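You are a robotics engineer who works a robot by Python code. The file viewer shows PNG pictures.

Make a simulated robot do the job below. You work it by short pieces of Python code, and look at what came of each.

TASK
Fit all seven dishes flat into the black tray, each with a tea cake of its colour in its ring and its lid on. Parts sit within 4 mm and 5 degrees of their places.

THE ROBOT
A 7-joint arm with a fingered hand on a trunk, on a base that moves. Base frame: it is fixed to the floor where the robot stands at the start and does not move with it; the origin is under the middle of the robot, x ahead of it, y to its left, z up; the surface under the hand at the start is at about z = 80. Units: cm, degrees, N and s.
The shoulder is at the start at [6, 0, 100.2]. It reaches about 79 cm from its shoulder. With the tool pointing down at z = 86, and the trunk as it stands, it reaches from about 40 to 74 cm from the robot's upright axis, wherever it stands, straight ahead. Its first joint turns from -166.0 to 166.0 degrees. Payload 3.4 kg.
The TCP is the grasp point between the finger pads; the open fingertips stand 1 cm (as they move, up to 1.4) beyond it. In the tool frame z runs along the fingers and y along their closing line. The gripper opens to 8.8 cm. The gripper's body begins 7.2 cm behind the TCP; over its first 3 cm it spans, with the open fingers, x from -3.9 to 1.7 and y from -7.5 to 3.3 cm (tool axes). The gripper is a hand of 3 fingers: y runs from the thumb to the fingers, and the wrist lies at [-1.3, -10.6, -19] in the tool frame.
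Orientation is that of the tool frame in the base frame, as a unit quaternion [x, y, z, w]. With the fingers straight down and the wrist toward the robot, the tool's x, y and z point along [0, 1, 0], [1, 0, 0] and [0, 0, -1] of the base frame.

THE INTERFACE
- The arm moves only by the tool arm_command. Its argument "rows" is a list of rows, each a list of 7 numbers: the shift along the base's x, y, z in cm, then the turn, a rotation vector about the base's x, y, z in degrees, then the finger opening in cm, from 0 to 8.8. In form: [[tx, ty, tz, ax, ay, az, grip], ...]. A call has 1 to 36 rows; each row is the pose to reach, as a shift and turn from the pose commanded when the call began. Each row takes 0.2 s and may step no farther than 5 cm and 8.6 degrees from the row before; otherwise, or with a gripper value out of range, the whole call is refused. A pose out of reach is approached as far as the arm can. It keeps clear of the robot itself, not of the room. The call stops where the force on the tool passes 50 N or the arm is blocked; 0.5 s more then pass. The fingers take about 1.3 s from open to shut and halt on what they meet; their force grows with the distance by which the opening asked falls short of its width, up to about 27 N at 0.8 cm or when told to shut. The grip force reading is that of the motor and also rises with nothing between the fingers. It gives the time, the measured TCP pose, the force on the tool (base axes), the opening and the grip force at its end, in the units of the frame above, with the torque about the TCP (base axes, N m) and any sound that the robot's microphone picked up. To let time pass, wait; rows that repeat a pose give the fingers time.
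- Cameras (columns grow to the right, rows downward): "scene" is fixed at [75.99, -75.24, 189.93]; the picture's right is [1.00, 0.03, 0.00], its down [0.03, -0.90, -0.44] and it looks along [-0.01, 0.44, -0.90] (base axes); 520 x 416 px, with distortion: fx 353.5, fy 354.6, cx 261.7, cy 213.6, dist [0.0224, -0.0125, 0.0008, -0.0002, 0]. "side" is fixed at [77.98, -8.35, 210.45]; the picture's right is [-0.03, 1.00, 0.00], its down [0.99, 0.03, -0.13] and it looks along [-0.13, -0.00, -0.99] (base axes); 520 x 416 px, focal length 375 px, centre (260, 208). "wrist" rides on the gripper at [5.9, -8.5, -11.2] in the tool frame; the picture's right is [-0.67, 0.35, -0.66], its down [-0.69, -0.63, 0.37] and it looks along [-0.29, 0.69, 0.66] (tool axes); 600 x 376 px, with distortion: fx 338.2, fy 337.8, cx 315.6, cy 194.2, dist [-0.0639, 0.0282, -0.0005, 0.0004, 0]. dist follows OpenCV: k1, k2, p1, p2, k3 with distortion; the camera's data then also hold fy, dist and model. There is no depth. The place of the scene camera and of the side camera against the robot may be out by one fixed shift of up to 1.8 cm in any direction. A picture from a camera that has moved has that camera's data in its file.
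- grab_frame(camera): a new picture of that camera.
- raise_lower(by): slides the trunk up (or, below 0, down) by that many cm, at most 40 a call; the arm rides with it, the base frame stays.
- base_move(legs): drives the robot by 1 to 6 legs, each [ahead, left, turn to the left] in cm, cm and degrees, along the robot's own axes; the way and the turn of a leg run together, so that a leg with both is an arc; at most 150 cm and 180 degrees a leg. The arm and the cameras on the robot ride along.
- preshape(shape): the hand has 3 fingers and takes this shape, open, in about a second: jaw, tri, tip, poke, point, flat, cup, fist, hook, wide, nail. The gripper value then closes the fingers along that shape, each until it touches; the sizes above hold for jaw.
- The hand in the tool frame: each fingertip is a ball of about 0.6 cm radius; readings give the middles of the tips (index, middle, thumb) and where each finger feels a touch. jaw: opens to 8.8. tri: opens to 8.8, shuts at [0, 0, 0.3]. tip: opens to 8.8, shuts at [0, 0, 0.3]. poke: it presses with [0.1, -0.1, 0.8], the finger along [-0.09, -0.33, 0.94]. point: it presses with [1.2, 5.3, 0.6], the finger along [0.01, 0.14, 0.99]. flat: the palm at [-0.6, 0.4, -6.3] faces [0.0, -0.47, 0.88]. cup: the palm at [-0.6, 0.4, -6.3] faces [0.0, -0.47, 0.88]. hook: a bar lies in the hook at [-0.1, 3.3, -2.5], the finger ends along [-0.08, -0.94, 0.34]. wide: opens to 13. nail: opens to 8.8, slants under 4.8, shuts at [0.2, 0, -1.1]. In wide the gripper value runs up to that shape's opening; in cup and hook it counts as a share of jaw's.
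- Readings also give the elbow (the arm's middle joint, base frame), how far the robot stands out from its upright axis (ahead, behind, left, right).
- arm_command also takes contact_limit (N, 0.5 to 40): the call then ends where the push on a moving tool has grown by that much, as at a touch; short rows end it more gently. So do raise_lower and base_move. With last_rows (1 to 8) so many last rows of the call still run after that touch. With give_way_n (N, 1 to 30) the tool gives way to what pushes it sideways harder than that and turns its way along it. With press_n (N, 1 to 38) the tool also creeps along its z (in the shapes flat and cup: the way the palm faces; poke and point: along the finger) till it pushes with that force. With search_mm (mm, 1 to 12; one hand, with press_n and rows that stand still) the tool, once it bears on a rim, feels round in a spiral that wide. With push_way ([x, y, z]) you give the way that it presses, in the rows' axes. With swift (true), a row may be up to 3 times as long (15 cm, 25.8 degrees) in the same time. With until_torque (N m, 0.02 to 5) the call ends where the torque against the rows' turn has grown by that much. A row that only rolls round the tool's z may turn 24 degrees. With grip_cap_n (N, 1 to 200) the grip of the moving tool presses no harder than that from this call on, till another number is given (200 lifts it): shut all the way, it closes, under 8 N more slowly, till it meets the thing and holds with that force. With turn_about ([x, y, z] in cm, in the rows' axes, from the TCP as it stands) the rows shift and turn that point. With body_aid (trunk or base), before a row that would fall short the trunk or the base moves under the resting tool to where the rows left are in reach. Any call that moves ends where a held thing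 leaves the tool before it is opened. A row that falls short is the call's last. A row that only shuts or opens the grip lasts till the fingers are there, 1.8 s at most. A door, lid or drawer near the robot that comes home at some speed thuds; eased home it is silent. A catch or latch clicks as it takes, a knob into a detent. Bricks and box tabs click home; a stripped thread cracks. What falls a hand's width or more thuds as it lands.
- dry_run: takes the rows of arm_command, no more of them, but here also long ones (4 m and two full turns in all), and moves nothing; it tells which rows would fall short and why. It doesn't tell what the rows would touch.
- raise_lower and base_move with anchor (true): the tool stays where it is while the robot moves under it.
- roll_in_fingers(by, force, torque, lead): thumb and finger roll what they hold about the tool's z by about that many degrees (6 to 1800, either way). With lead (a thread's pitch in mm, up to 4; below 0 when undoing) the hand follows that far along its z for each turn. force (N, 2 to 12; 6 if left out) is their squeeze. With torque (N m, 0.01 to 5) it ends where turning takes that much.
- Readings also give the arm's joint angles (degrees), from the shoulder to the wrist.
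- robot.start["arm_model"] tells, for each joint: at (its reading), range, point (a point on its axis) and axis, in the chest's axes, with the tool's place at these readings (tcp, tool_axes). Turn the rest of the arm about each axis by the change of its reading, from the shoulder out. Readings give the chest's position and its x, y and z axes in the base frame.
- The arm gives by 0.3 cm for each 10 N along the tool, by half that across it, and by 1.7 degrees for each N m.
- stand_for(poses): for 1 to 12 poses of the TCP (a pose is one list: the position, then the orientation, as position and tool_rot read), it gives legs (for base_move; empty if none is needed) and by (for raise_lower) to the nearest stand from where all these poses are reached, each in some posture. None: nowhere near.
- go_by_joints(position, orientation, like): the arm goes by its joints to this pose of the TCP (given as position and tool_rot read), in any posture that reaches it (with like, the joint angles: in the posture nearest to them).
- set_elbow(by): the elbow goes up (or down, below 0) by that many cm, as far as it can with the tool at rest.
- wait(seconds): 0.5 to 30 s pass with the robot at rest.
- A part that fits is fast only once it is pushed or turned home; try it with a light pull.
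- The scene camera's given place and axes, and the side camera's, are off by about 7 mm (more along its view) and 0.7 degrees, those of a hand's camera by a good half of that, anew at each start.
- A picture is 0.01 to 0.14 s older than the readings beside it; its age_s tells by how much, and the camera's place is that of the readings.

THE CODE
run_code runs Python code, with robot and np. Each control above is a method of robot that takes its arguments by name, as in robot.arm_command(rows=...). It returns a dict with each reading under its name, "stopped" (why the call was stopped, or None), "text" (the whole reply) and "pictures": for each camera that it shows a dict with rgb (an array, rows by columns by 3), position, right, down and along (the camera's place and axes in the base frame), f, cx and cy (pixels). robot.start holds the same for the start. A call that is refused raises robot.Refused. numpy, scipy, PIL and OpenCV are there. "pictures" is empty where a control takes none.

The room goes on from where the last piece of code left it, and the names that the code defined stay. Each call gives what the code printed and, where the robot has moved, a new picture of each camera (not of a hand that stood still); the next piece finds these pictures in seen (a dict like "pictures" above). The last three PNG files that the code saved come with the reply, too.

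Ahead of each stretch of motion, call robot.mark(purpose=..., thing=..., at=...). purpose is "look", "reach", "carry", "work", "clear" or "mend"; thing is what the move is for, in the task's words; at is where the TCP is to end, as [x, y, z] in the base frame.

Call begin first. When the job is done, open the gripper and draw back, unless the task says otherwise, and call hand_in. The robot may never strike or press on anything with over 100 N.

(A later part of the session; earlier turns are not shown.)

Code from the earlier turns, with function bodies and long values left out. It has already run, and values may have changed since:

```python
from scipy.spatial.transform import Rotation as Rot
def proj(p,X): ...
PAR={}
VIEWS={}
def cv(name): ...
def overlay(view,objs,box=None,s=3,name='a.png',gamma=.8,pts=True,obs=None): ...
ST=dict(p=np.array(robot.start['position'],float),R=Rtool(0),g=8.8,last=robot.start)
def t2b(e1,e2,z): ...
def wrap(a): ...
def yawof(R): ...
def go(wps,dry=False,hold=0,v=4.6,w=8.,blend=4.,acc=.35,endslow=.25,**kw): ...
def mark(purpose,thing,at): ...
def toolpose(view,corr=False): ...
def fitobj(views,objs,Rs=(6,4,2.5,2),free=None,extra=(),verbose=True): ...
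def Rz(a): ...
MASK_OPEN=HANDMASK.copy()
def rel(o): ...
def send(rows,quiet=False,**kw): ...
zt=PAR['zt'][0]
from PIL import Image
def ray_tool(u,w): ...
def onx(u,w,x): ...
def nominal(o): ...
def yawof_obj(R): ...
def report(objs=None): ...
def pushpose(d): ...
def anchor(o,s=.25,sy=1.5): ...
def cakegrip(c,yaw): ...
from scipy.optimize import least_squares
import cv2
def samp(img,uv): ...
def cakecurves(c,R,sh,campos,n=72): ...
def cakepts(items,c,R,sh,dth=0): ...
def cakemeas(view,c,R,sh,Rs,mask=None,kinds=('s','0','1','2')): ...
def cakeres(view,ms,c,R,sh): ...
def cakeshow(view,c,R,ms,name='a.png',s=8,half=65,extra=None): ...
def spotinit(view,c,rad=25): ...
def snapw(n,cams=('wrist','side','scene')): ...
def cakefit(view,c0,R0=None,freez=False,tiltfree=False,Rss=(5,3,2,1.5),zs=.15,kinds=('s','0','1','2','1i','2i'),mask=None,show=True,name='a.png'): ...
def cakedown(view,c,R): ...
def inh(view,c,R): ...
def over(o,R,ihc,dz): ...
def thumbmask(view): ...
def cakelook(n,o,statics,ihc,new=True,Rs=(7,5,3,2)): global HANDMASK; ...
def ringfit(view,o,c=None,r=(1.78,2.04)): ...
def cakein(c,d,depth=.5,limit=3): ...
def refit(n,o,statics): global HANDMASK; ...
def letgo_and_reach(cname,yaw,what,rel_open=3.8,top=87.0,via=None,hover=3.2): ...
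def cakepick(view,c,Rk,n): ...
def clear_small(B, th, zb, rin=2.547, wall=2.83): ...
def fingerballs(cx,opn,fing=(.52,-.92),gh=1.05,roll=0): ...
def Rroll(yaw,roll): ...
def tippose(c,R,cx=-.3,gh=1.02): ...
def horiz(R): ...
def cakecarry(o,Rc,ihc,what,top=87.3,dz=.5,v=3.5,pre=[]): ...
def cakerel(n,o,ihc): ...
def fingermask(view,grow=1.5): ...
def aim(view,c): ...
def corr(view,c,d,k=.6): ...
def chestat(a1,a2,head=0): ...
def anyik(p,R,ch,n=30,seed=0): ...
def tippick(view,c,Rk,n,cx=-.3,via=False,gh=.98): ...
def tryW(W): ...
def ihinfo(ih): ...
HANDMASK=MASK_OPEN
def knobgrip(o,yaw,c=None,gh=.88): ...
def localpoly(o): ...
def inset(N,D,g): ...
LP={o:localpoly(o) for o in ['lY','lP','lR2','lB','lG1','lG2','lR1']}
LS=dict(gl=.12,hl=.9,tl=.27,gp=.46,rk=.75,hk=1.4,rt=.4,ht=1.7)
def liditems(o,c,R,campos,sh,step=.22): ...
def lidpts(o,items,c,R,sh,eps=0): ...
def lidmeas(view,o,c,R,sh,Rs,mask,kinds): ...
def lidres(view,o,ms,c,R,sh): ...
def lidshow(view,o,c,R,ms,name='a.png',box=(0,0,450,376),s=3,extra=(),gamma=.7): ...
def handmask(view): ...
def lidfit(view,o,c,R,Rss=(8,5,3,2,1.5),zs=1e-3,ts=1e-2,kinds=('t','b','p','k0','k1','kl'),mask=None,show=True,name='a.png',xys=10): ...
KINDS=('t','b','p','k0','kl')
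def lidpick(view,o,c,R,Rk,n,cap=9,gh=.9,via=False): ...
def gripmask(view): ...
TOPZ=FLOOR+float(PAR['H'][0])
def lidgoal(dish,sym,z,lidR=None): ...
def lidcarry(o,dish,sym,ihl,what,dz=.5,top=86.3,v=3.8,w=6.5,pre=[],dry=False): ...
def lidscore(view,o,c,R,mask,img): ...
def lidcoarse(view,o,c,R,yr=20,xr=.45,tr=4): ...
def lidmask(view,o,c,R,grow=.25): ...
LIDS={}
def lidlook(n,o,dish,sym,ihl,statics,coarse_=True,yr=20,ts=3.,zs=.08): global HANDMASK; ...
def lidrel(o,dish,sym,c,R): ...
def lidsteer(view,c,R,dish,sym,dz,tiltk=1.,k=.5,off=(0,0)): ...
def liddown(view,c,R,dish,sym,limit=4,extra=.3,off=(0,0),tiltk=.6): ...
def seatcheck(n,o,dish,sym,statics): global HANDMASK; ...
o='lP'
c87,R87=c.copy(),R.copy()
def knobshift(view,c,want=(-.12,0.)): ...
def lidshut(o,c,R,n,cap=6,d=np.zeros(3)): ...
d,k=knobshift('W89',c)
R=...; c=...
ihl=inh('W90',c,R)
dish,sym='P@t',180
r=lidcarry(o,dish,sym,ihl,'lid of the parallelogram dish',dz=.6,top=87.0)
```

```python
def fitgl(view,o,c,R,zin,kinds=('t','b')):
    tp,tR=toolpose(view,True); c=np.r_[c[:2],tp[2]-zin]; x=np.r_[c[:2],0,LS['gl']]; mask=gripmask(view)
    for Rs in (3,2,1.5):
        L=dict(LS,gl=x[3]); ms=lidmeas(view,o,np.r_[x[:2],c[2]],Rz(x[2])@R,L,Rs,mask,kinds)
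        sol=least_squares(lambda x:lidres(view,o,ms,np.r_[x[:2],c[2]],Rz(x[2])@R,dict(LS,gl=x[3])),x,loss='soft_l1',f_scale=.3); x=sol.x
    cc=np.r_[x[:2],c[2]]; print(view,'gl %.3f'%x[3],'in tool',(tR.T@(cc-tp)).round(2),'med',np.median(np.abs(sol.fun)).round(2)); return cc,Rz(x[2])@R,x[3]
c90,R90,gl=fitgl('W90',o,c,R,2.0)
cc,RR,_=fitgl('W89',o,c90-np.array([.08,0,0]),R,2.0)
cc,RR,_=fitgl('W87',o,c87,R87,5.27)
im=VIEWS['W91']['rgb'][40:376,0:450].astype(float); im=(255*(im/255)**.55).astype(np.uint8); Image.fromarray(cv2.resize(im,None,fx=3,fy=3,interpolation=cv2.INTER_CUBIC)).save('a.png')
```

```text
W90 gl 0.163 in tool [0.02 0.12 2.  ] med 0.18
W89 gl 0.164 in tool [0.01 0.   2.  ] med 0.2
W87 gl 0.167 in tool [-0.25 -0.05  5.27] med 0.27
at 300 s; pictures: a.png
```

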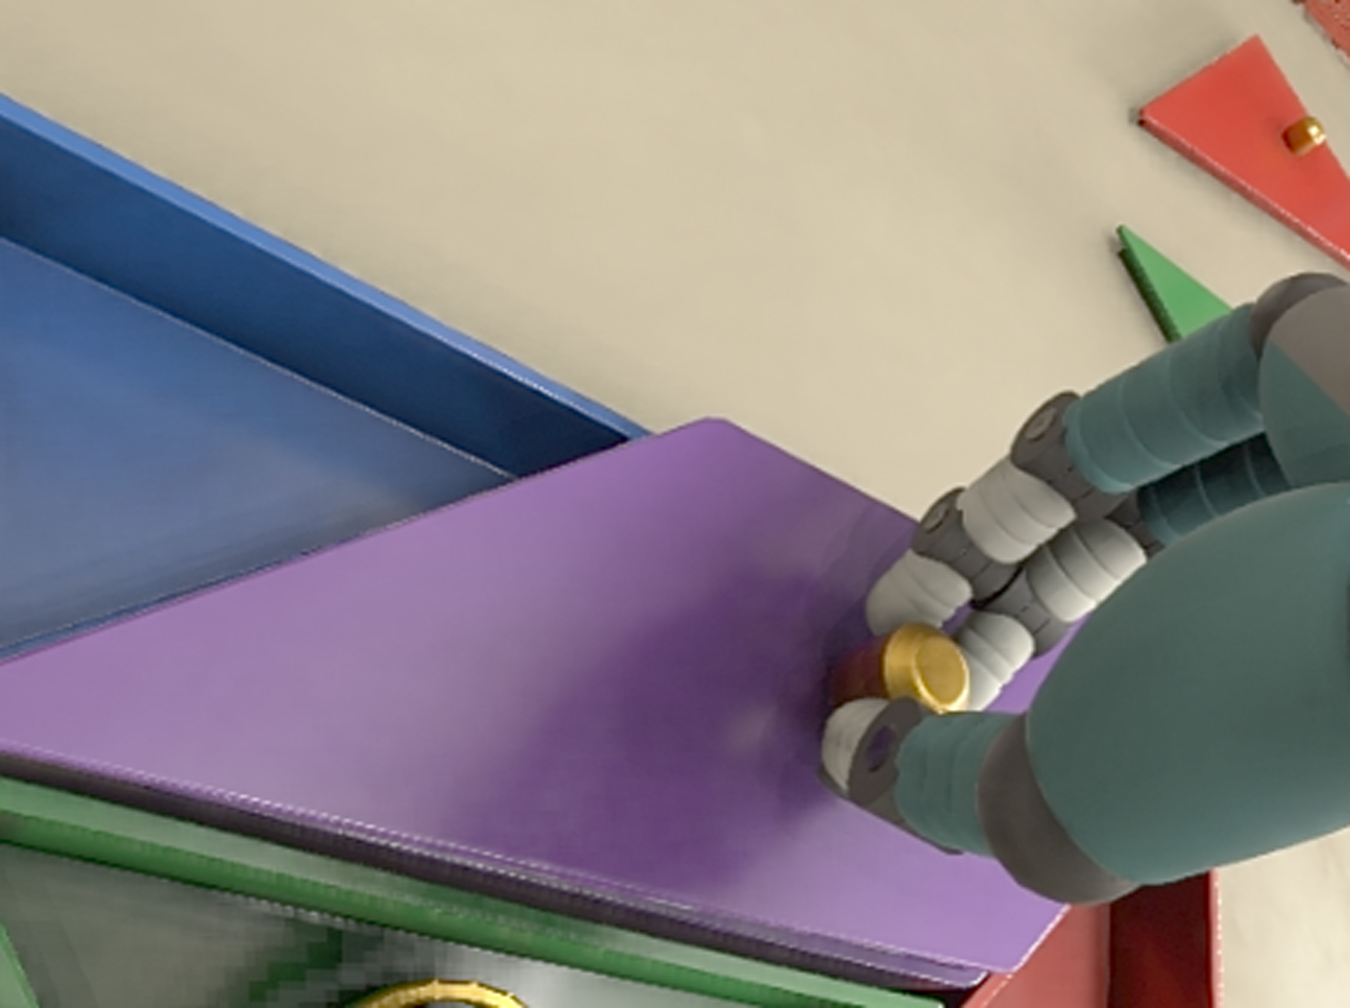

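```python
print([k for k in VIEWS if k.startswith('W')][-14:])
def setoff(o,off,dyaw=0):
    n,y=nominal(o); p=t2b(n[0]+off[0],n[1]+off[1],0); PAR[o][:2]=p[:2]; PAR[o][2]+=dyaw-(wrap(rel(o)[5]-y)+90)%180+90 if False else 0
setoff('P@t',(0.05,0)); report()
overlay('W86',['P@t','B@t','G1@t','R2@t','T'],(0,0,450,300),3,'a.png',.6)
overlay('W91',['P@t','B@t','G1@t','R2@t','T'],(0,40,450,376),3,'b.png',.6)
```

```text
['W78', 'W79', 'W80', 'W81', 'W82', 'W83', 'W84', 'W85', 'W86', 'W87', 'W88', 'W89', 'W90', 'W91']
Y@t off [-0.11  0.01] |0.11| yaw 0.3
B@t off [-0.11 -0.04] |0.12| yaw -0.1
G1@t off [-0.04 -0.15] |0.15| yaw 0.0
R1@t off [-0.05 -0.1 ] |0.11| yaw 0.3
P@t off [ 0.05 -0.  ] |0.05| yaw 0.3
G2@t off [ 0.05 -0.07] |0.08| yaw 0.1
R2@t off [-0.12 -0.13] |0.17| yaw 0.4
at 300 s; pictures: a.png, b.png
```

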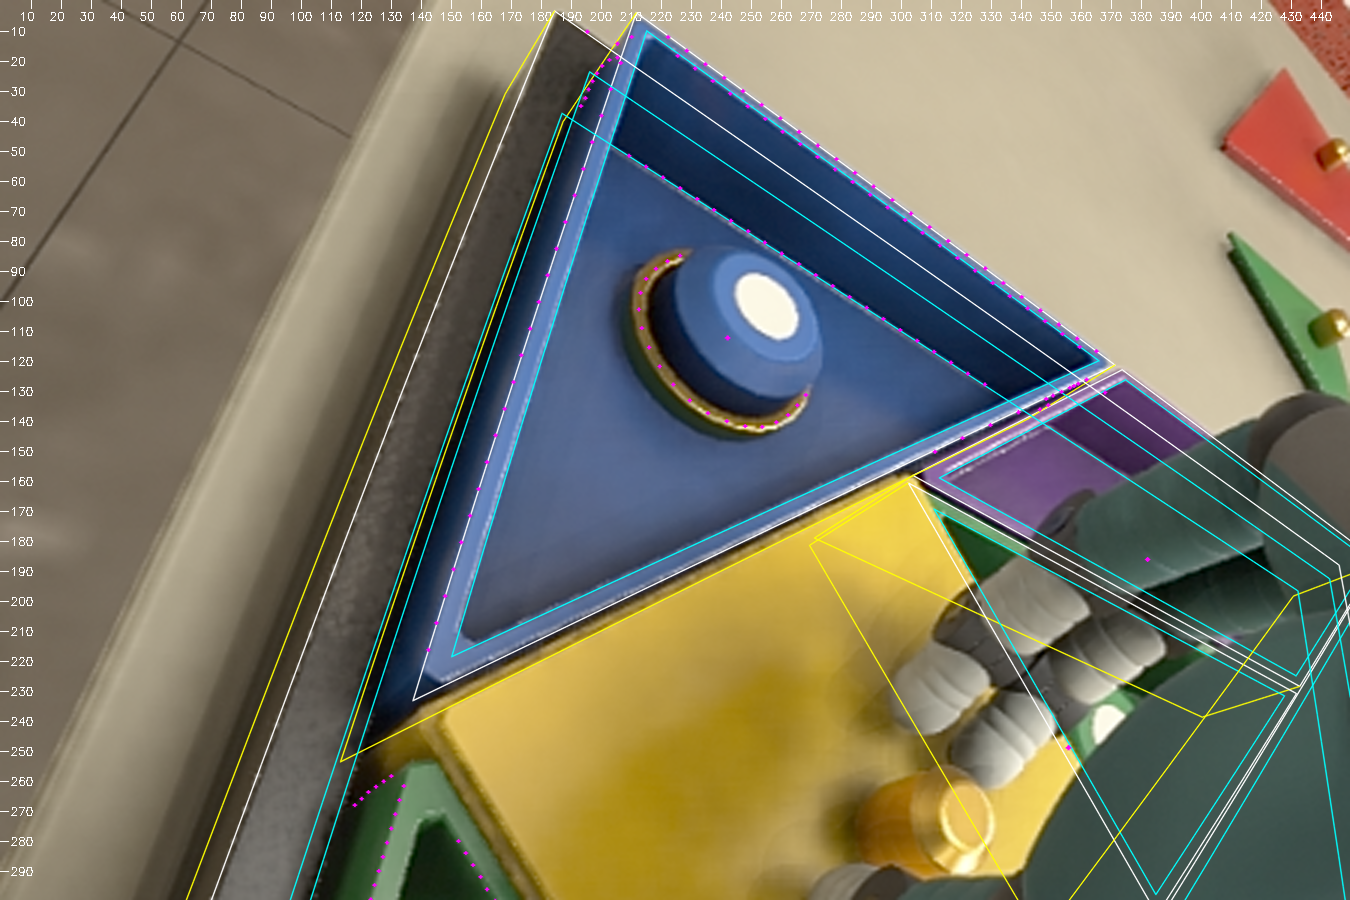

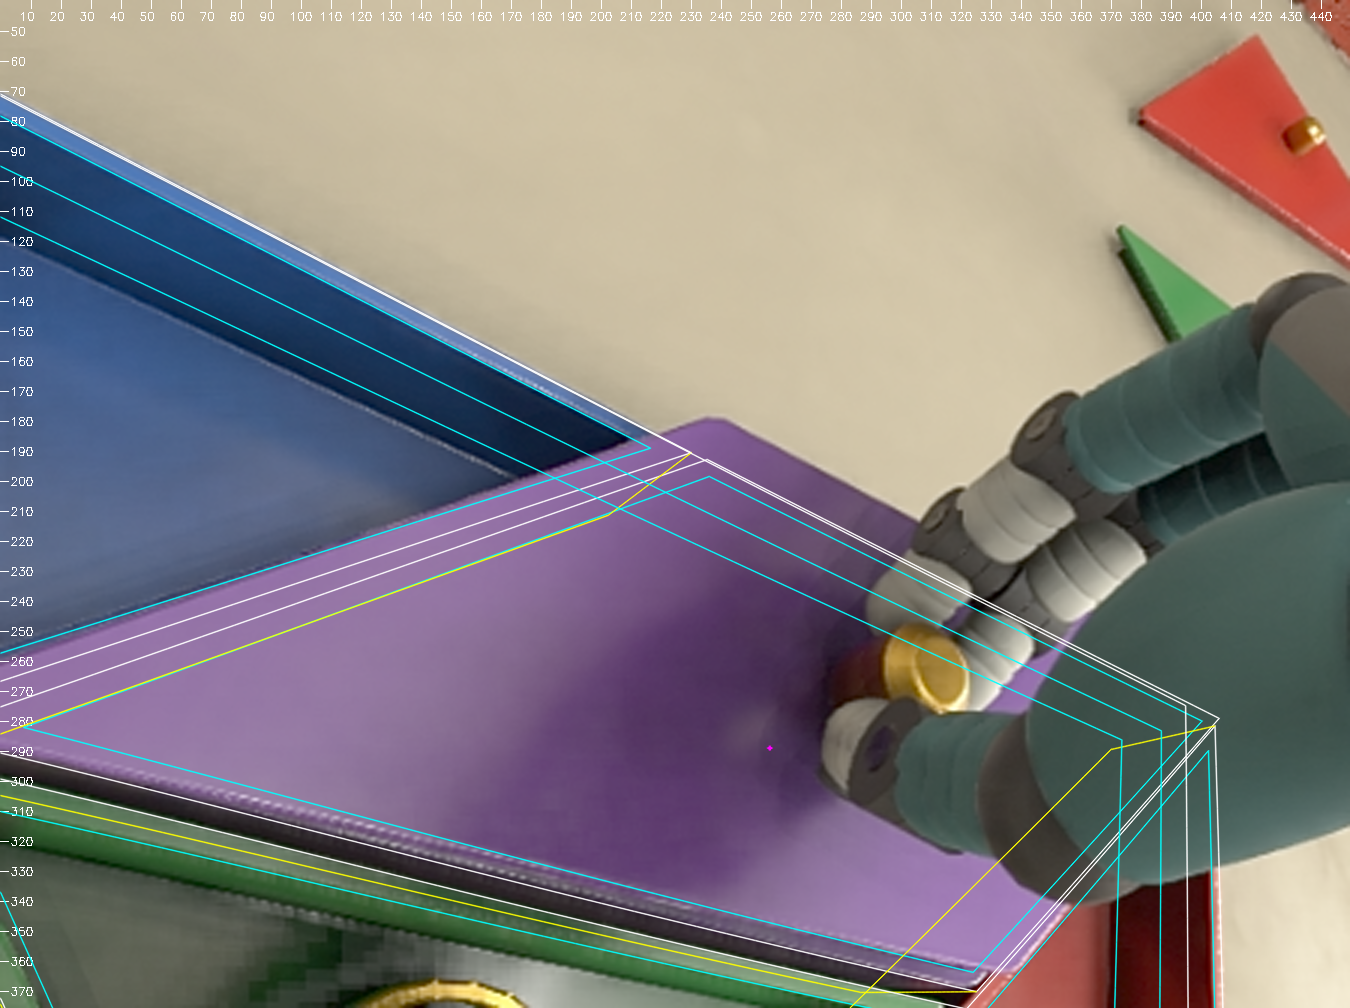

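```python
LS['gl']=.16
ihl=inh('W90',c90,R90)
def lidlook2(n,o,dish,sym,ihl,statics,coarse_=False,yr=20,ts=1.,zs=.04,freeobjs=(),box=(0,0,450,376)):
    global HANDMASK
    w='W'+n; PAR['v_'+w][:]=0; tp,tR=toolpose(w); c,R=tp+tR@ihl[0],tR@ihl[1]
    if coarse_: c,R=lidcoarse(w,o,c,R,yr)
    c,R,_=lidfit(w,o,c,R,Rss=(3,2,1.5),kinds=('t',),zs=zs,ts=ts,mask=gripmask(w),show=False); ih=inh(w,c,R)
    m=gripmask(w)|lidmask(w,o,c,R,.06)
    for q,(cq,Rq) in LIDS.items(): m|=lidmask(w,q,cq,Rq,.15)
    HANDMASK=m.astype(MASK_OPEN.dtype)
    for q in freeobjs: anchor(q,.07,.4)
    fitobj([w],[dish]+statics,(4,2.5,2),free=list(freeobjs)+['v_'+w]); report(list(freeobjs) or [dish]); print('v',PAR['v_'+w].round(2))
    tp,tR=toolpose(w,True); c,R=tp+tR@ih[0],tR@ih[1]
    c,R,ms=lidfit(w,o,c,R,Rss=(1.5,),kinds=('t',),zs=zs,ts=ts,mask=gripmask(w))
    print('kept hold:',end=' '); lidrel(o,dish,sym,tp+tR@ihl[0],tR@ihl[1])
    overlay(w,[dish]+statics,box,3,'b.png',.6); HANDMASK=MASK_OPEN
    return lidrel(o,dish,sym,c,R),inh(w,c,R)
(c,R),ihl2=lidlook2('91',o,dish,sym,ihl,['B@t','G1@t','R2@t'])
```

```text
n 112 median|r| 0.073 rms 0.088
P@t off [ 0.05 -0.  ] |0.05| yaw 0.3
v [0.04 0.02 0.02 0.04 0.04 0.02]
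lid [ 2.96 10.51] z 84.94 yaw -178.12 lean [0.5 0.3] med 0.17 in tool [0.12 0.13 2.  ] rel yaw 110.68 {'t2': 13, 't3': 36}
kept hold: lid - dish: base [-0.45 -0.14] plug above rim 0.50 yaw -0.08 corners dz [0.5  0.52 0.49 0.48]
lid - dish: base [-0.56 -0.14] plug above rim 0.50 yaw 1.60 corners dz [0.6  0.47 0.4  0.52]
at 300 s; pictures: a.png, b.png
```

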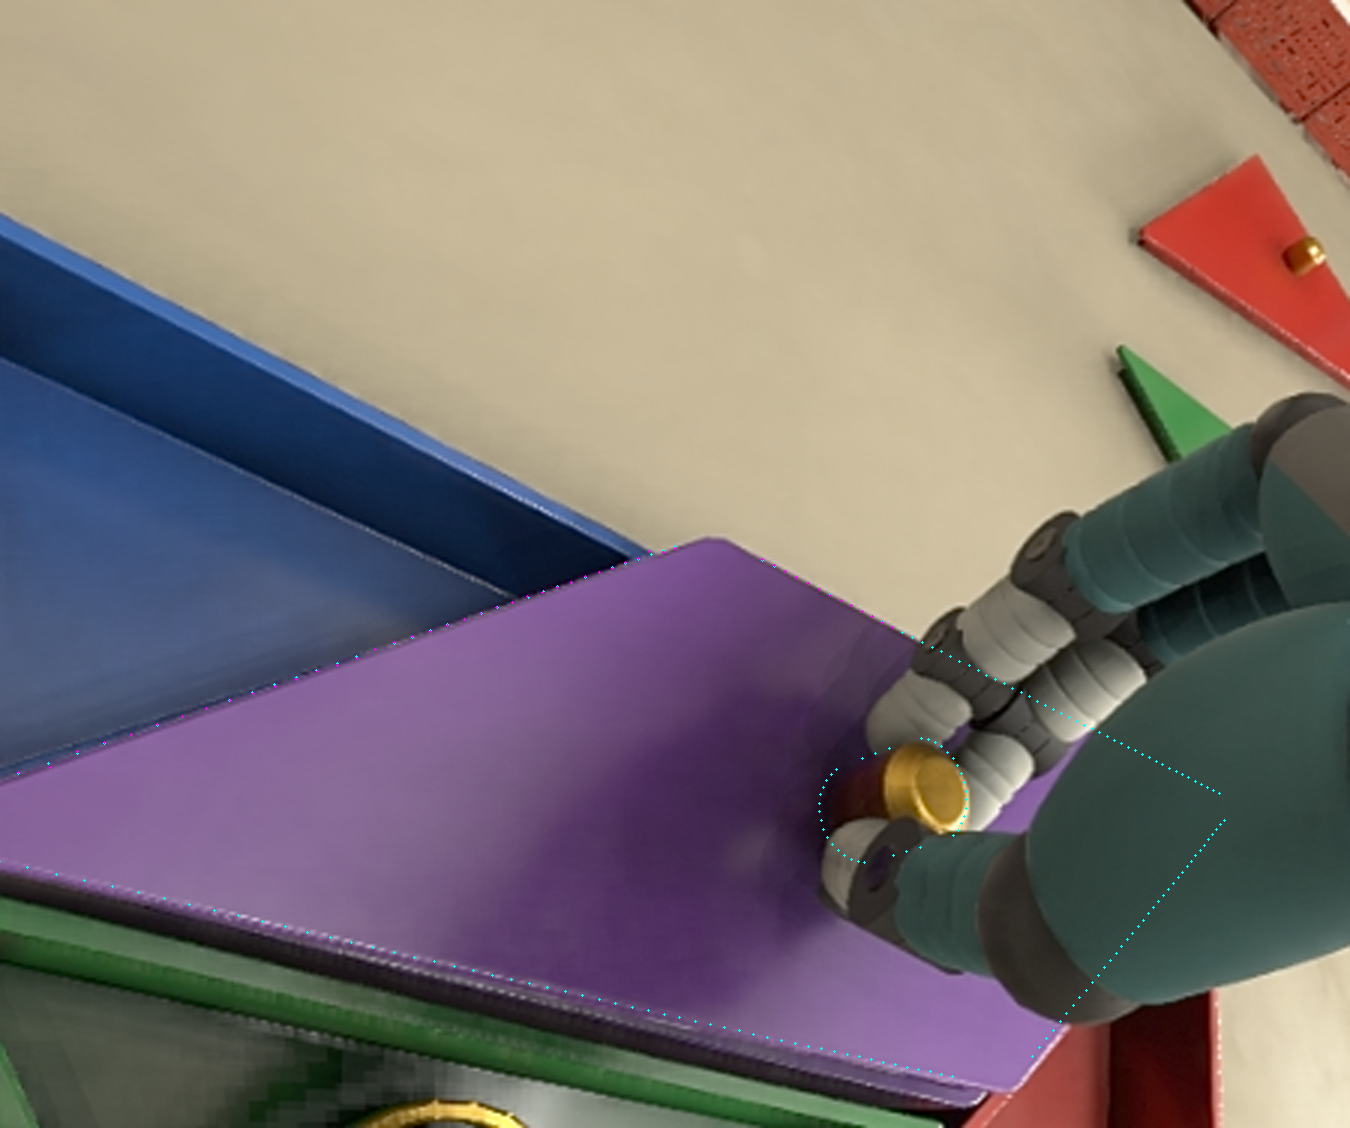

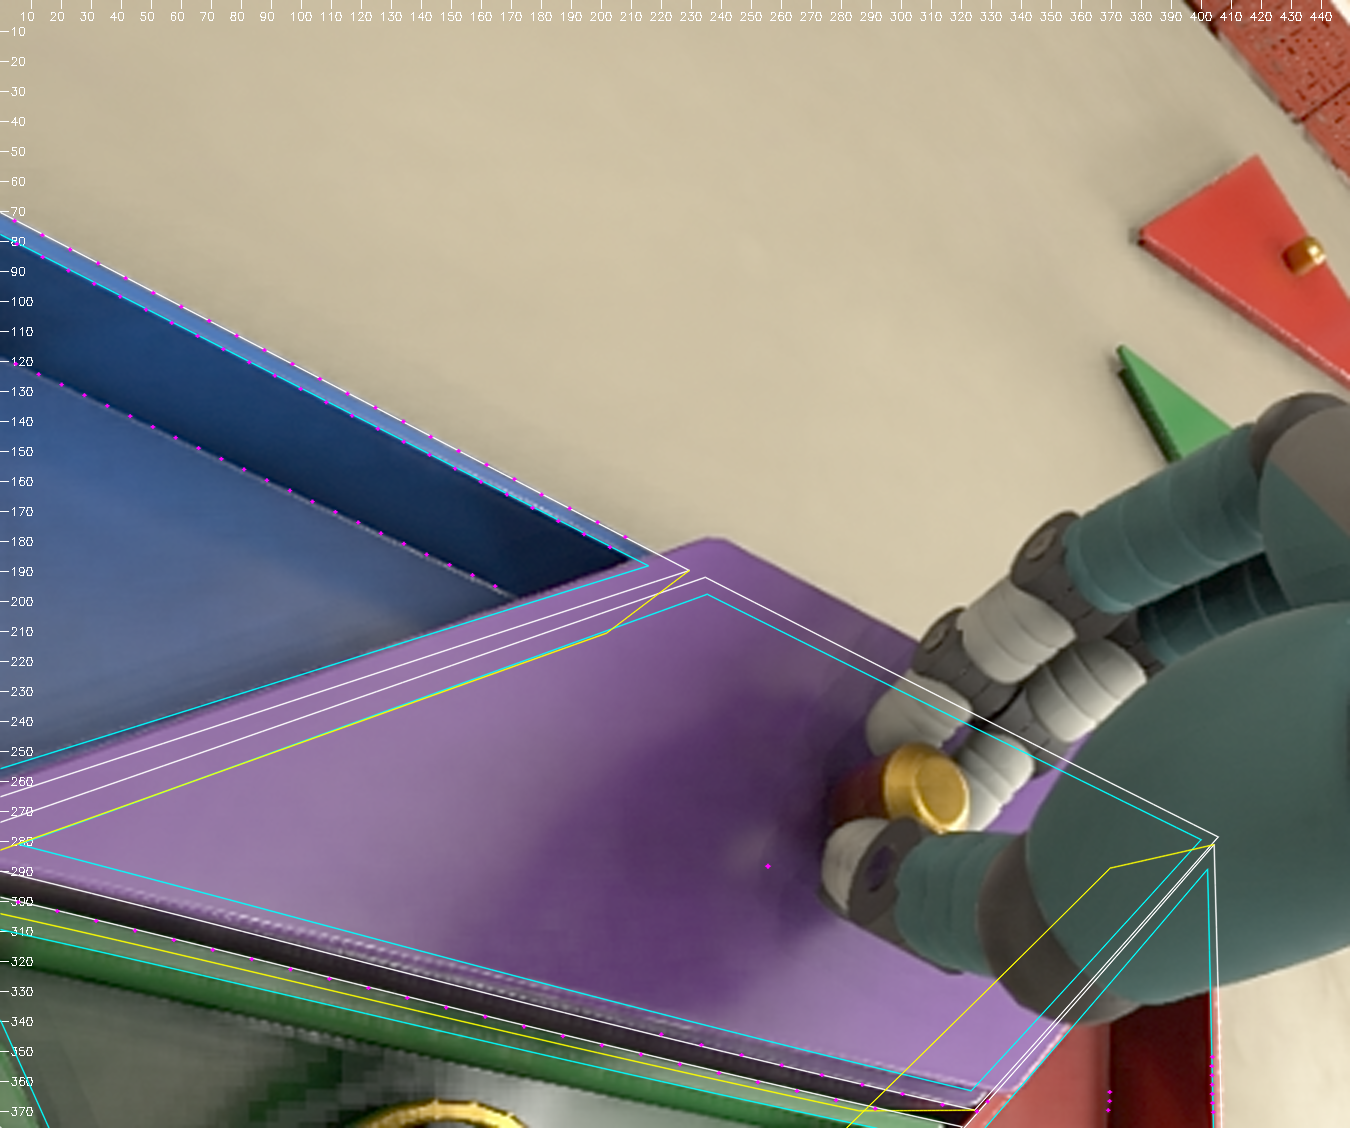

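```python
def zoom2(view,boxes,s=8,gamma=.55,name='a.png',Xs=()):
    v=cv(view); tiles=[]
    for (x0,y0,x1,y1) in boxes:
        im=VIEWS[view]['rgb'][y0:y1,x0:x1].astype(float); im=(255*(im/255)**gamma).astype(np.uint8); im=cv2.resize(im,None,fx=s,fy=s,interpolation=cv2.INTER_CUBIC)
        for X,col in Xs:
            ang=np.arccos(((X-np.array(v['position']))@np.array(v['along']))/np.linalg.norm(X-np.array(v['position']),axis=1))
            for q in proj(v,X[ang<1.]): cv2.circle(im,(int((q[0]-x0+.5)*s),int((q[1]-y0+.5)*s)),1,col,-1)
        tiles.append(im)
    H=max(t.shape[0] for t in tiles); n=2; rows=[]
    tiles=[np.pad(t,((0,H-t.shape[0]+4),(0,4),(0,0))) for t in tiles]
    for i in range(0,len(tiles),n): rows.append(np.hstack(tiles[i:i+n]))
    Wd=max(r.shape[1] for r in rows); Image.fromarray(np.vstack([np.pad(r,((0,0),(0,Wd-r.shape[1]),(0,0))) for r in rows])).save(name)
def outline(o,c,R,g,z,step=.12):
    N,D=LP[o]; V=inset(N,D,g); n=len(V)
    return c+np.array([np.r_[V[i]*(1-t)+V[(i+1)%n]*t,z] for i in range(n) for t in np.arange(0,1,step/np.linalg.norm(V[(i+1)%n]-V[i]))])@R.T
c1,R1_,ms=lidfit('W91',o,c,R,Rss=(3,2,1.5),kinds=('t','b'),zs=.04,ts=1.,mask=gripmask('W91'),name='b.png'); lidrel(o,dish,sym,c1,R1_)
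pd,Rd=lidgoal(dish,sym,TOPZ)
zoom2('W91',[(0,245,80,315),(200,160,280,230),(130,300,210,370),(285,306,365,376)],Xs=[(outline(o,c1,R1_,LS['gl'],.8),(0,255,255)),(outline(o,c1,R1_,LS['gl'],.55),(255,255,0)),(outline(o,pd,Rd,.1,0),(255,255,255))])
```

```text
lid [ 2.92 10.46] z 84.95 yaw -178.43 lean [ 1.2 -1.2] med 0.31 in tool [0.14 0.07 1.99] rel yaw 110.37 {'b0': 53, 't2': 13, 't3': 36}
lid - dish: base [-0.57 -0.2 ] plug above rim 0.50 yaw 1.29 corners dz [0.53 0.38 0.48 0.62]
at 300 s; pictures: b.png, a.png
```

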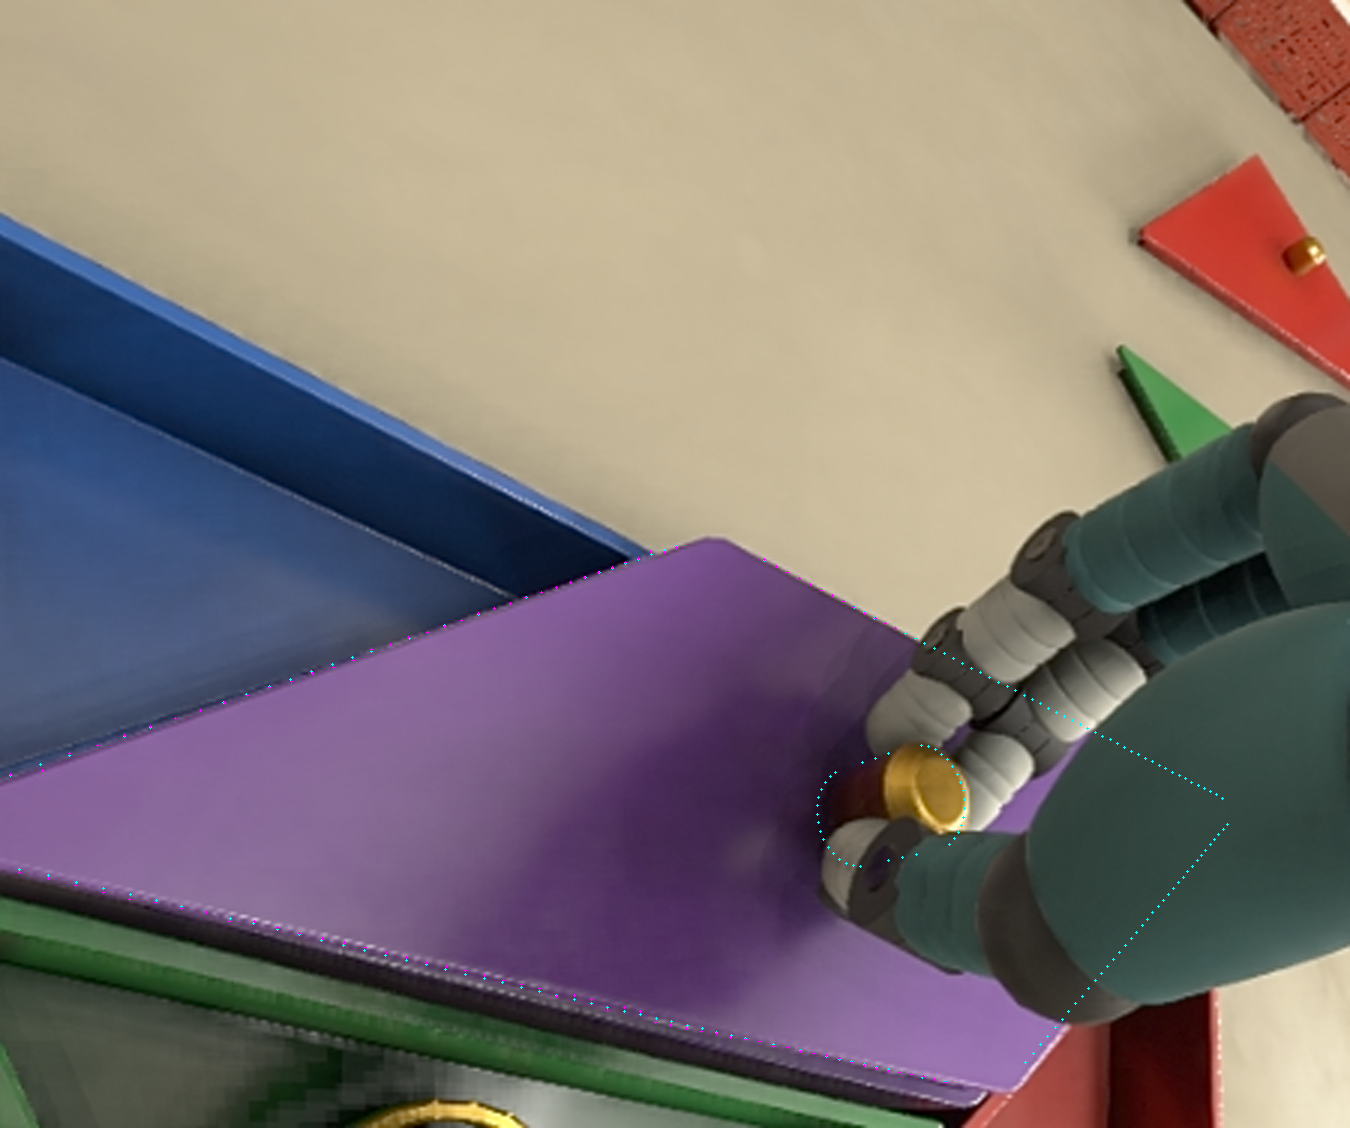

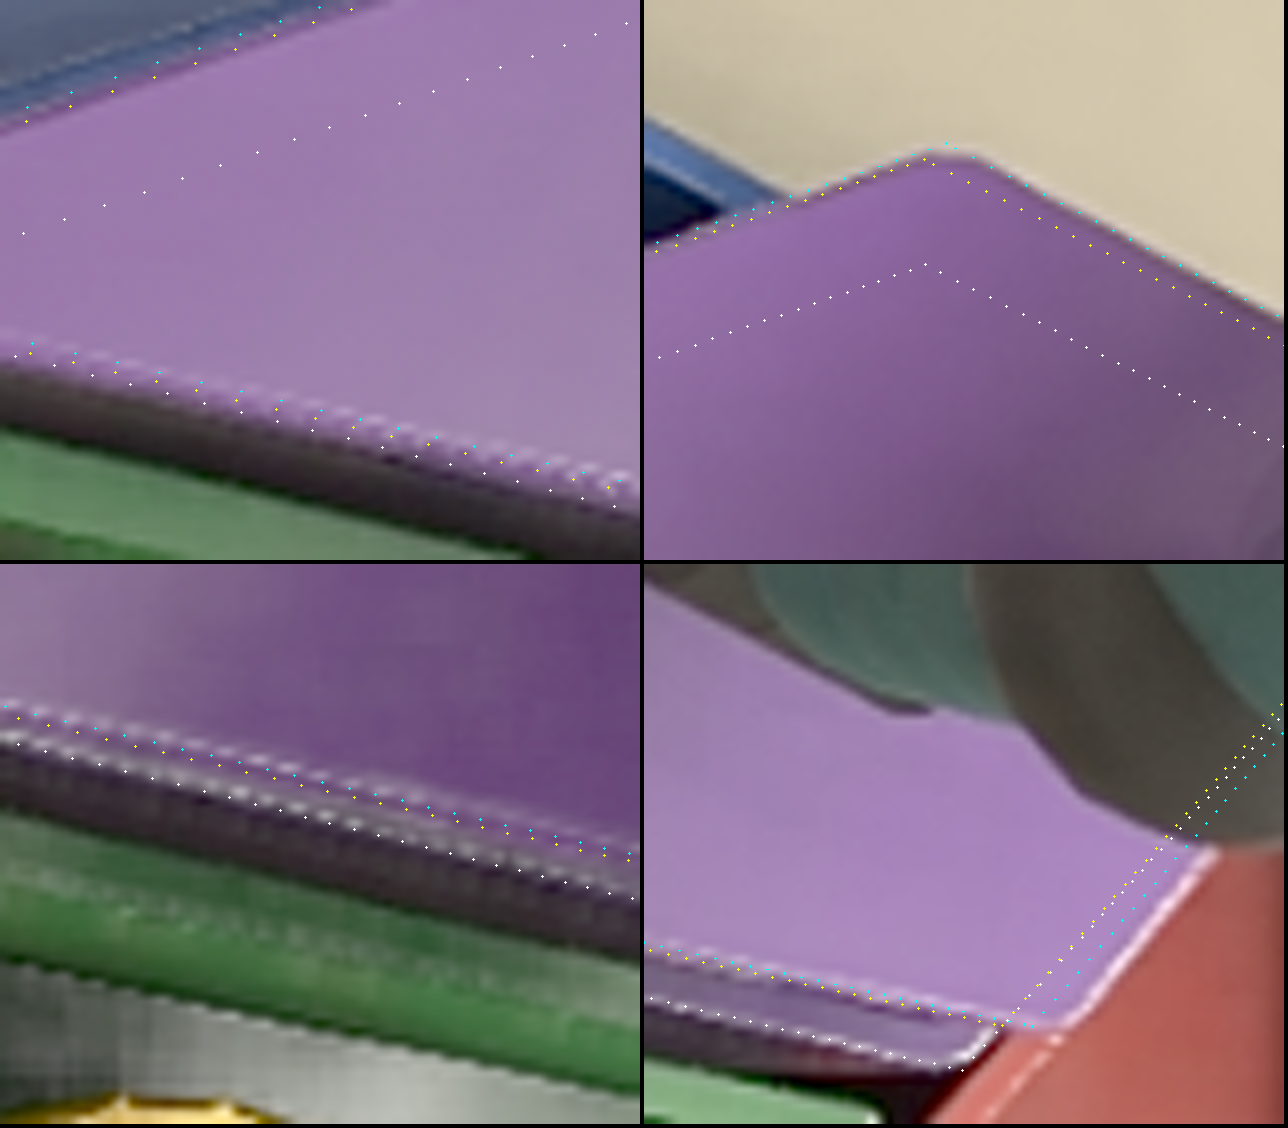

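```python
def ptfit(view,o,c,R,pts,zs=.04,ts=.7,gs=.02,gl=.16):
    v=cv(view); N,D=LP[o]; n=len(N); c0=np.array(c,float)
    pose=lambda x:(x[:3],Rot.from_rotvec(np.radians(np.r_[x[3:5],0])).as_matrix()@Rz(x[5])@R)
    from functools import lru_cache
    def res(x,assign=None):
        cc,RR=pose(x); V=inset(N,D,x[6]); out=[]; asg=[]
        cur=[proj(v,cc+np.array([np.r_[V[i]*(1-t)+V[(i+1)%n]*t,.8] for t in np.linspace(0,1,80)])@RR.T) for i in range(n)]
        for j,q in enumerate(pts):
            i=assign[j] if assign else int(np.argmin([np.linalg.norm(C-q,axis=1).min() for C in cur])); C=cur[i]
            k=min(np.linalg.norm(C-q,axis=1).argmin(),len(C)-2); t=C[k+1]-C[k]; t/=np.linalg.norm(t)
            out.append(t[0]*(q[1]-C[k][1])-t[1]*(q[0]-C[k][0])); asg.append(i)
        return np.array(out),asg
    x=np.r_[c0,0,0,0,gl]; _,asg=res(x)
    sol=least_squares(lambda x:np.r_[res(x,asg)[0]/.4,(x[2]-c0[2])/zs,x[3:5]/ts,(x[6]-gl)/gs],x); x=sol.x
    cc,RR=pose(x); tp,tR=toolpose(view,True)
    print('res',res(x,asg)[0].round(1),asg,'gl %.3f'%x[6],'lean',np.degrees(RR[:2,2]).round(1),'in tool',(tR.T@(cc-tp)).round(2),'rel yaw %.2f'%wrap(yawof_obj(RR)-yawof(tR)))
    return cc,RR
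pts=np.array([(340.1,361),(355.1,342.3),(285.25,352.9),(329,362.05),(130.1,317.55),(172,327.2),(32,293.9),(77,304.55),(0.1,260.5),(47,245.1),(220.25,184.1),(232.75,179.25),(244,180.5),(278.4,198.9)])
c,R=ptfit('W91',o,c1,Rz(yawof_obj(R1_)),pts); lidrel(o,dish,sym,c,R)
zoom2('W91',[(0,245,80,315),(200,160,280,230),(260,230,340,300),(285,306,365,376)],Xs=[(outline(o,c,R,LS['gl'],.8),(0,255,255)),(outline(o,pd,Rd,.1,0),(255,255,255)),(c+np.array([[.4*np.cos(a),.4*np.sin(a),.8+1.7] for a in np.linspace(0,6.28,30)])@R.T,(0,255,0))])
```

```text
res [ 0.4 -0.1  0.3  0.1  0.2  0.  -0.3 -0.2  0.1 -0.6  0.3  0.8  0.3 -0.4] [1, 1, 0, 0, 0, 0, 0, 0, 3, 3, 3, 3, 2, 2] gl 0.134 lean [ 0.  -0.4] in tool [0.03 0.12 1.95] rel yaw 110.39
lid - dish: base [-0.46 -0.15] plug above rim 0.54 yaw 1.31 corners dz [0.51 0.53 0.58 0.56]
at 300 s; pictures: a.png
```

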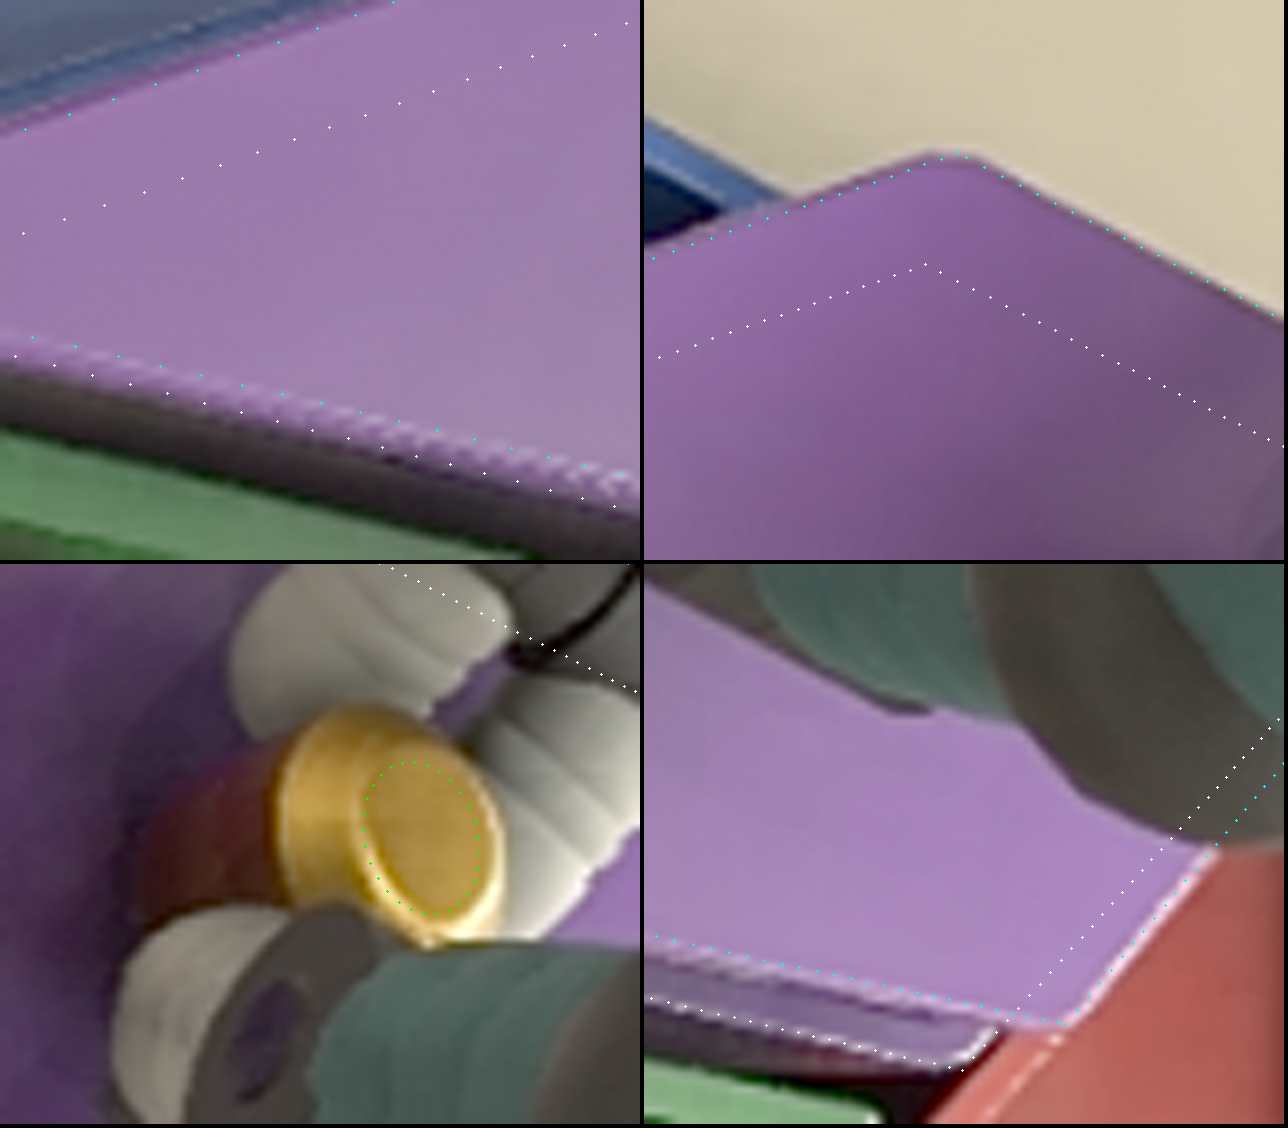

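```python
ihl=inh('W91',c,R); LS['gl']=.14
print('cam-cmd',(toolpose('W91',True)[0]-ST['p']).round(2))
p1,R1_=lidsteer('W91',c,R,dish,sym,.22,tiltk=.5,k=.3)
print((p1-ST['p']).round(2))
r=go([(p1,R1_,0)],v=.4,w=3,hold=2,contact_limit=4)
snapw('92',('wrist',))
(c,R),ihl2=lidlook2('92',o,dish,sym,ihl,['B@t','G1@t','R2@t'])
tp,tR=toolpose('W92',True); c,R=tp+tR@ihl[0],tR@ihl[1]
zoom2('W92',[(0,245,80,315),(200,160,280,230),(130,300,210,370),(285,306,365,376)],Xs=[(outline(o,c,R,LS['gl'],.8),(0,255,255)),(outline(o,pd,Rd,.1,0),(255,255,255))])
```

```text
cam-cmd [-0.13  0.02 -0.25]
[ 0.41  0.19 -0.36]
t 300.9 pos [57.73, -2.84, 86.8] F [-0.05, 0.28, -0.74] T [0.0, -0.01, 0.0] w 0.91 gf 6.1 tips [[0.44, 1.05, 0.25], [-0.89, 0.91, 0.37], [0.11, -1.3, 0.23]] q [-50.0, 44.6, 11.2, 97.2, 7.1, 3.2, -21.2] trunk 0.0 err [-0.07 -0.04 -0.04] [-0.2  0.1 -0. ]
    None {'touch': [[0.39, 0.66, 0.22], [-0.51, 0.55, 0.41], [-0.03, -0.71, 0.36]]}
n 116 median|r| 0.069 rms 0.093
P@t off [ 0.05 -0.  ] |0.05| yaw 0.3
v [0.05 0.11 0.05 0.03 0.01 0.13]
lid [ 3.48 10.26] z 84.82 yaw -179.44 lean [ 0.7 -0.3] med 0.05 in tool [0.12 0.06 1.95] rel yaw 110.50 {'t2': 14, 't3': 36}
kept hold: lid - dish: base [ 0.1  -0.13] plug above rim 0.37 yaw 0.17 corners dz [0.35 0.36 0.39 0.39]
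lid - dish: base [ 0.01 -0.19] plug above rim 0.37 yaw 0.28 corners dz [0.44 0.31 0.31 0.43]
at 301 s; pictures: scene, wrist, side, b.png, a.png
```

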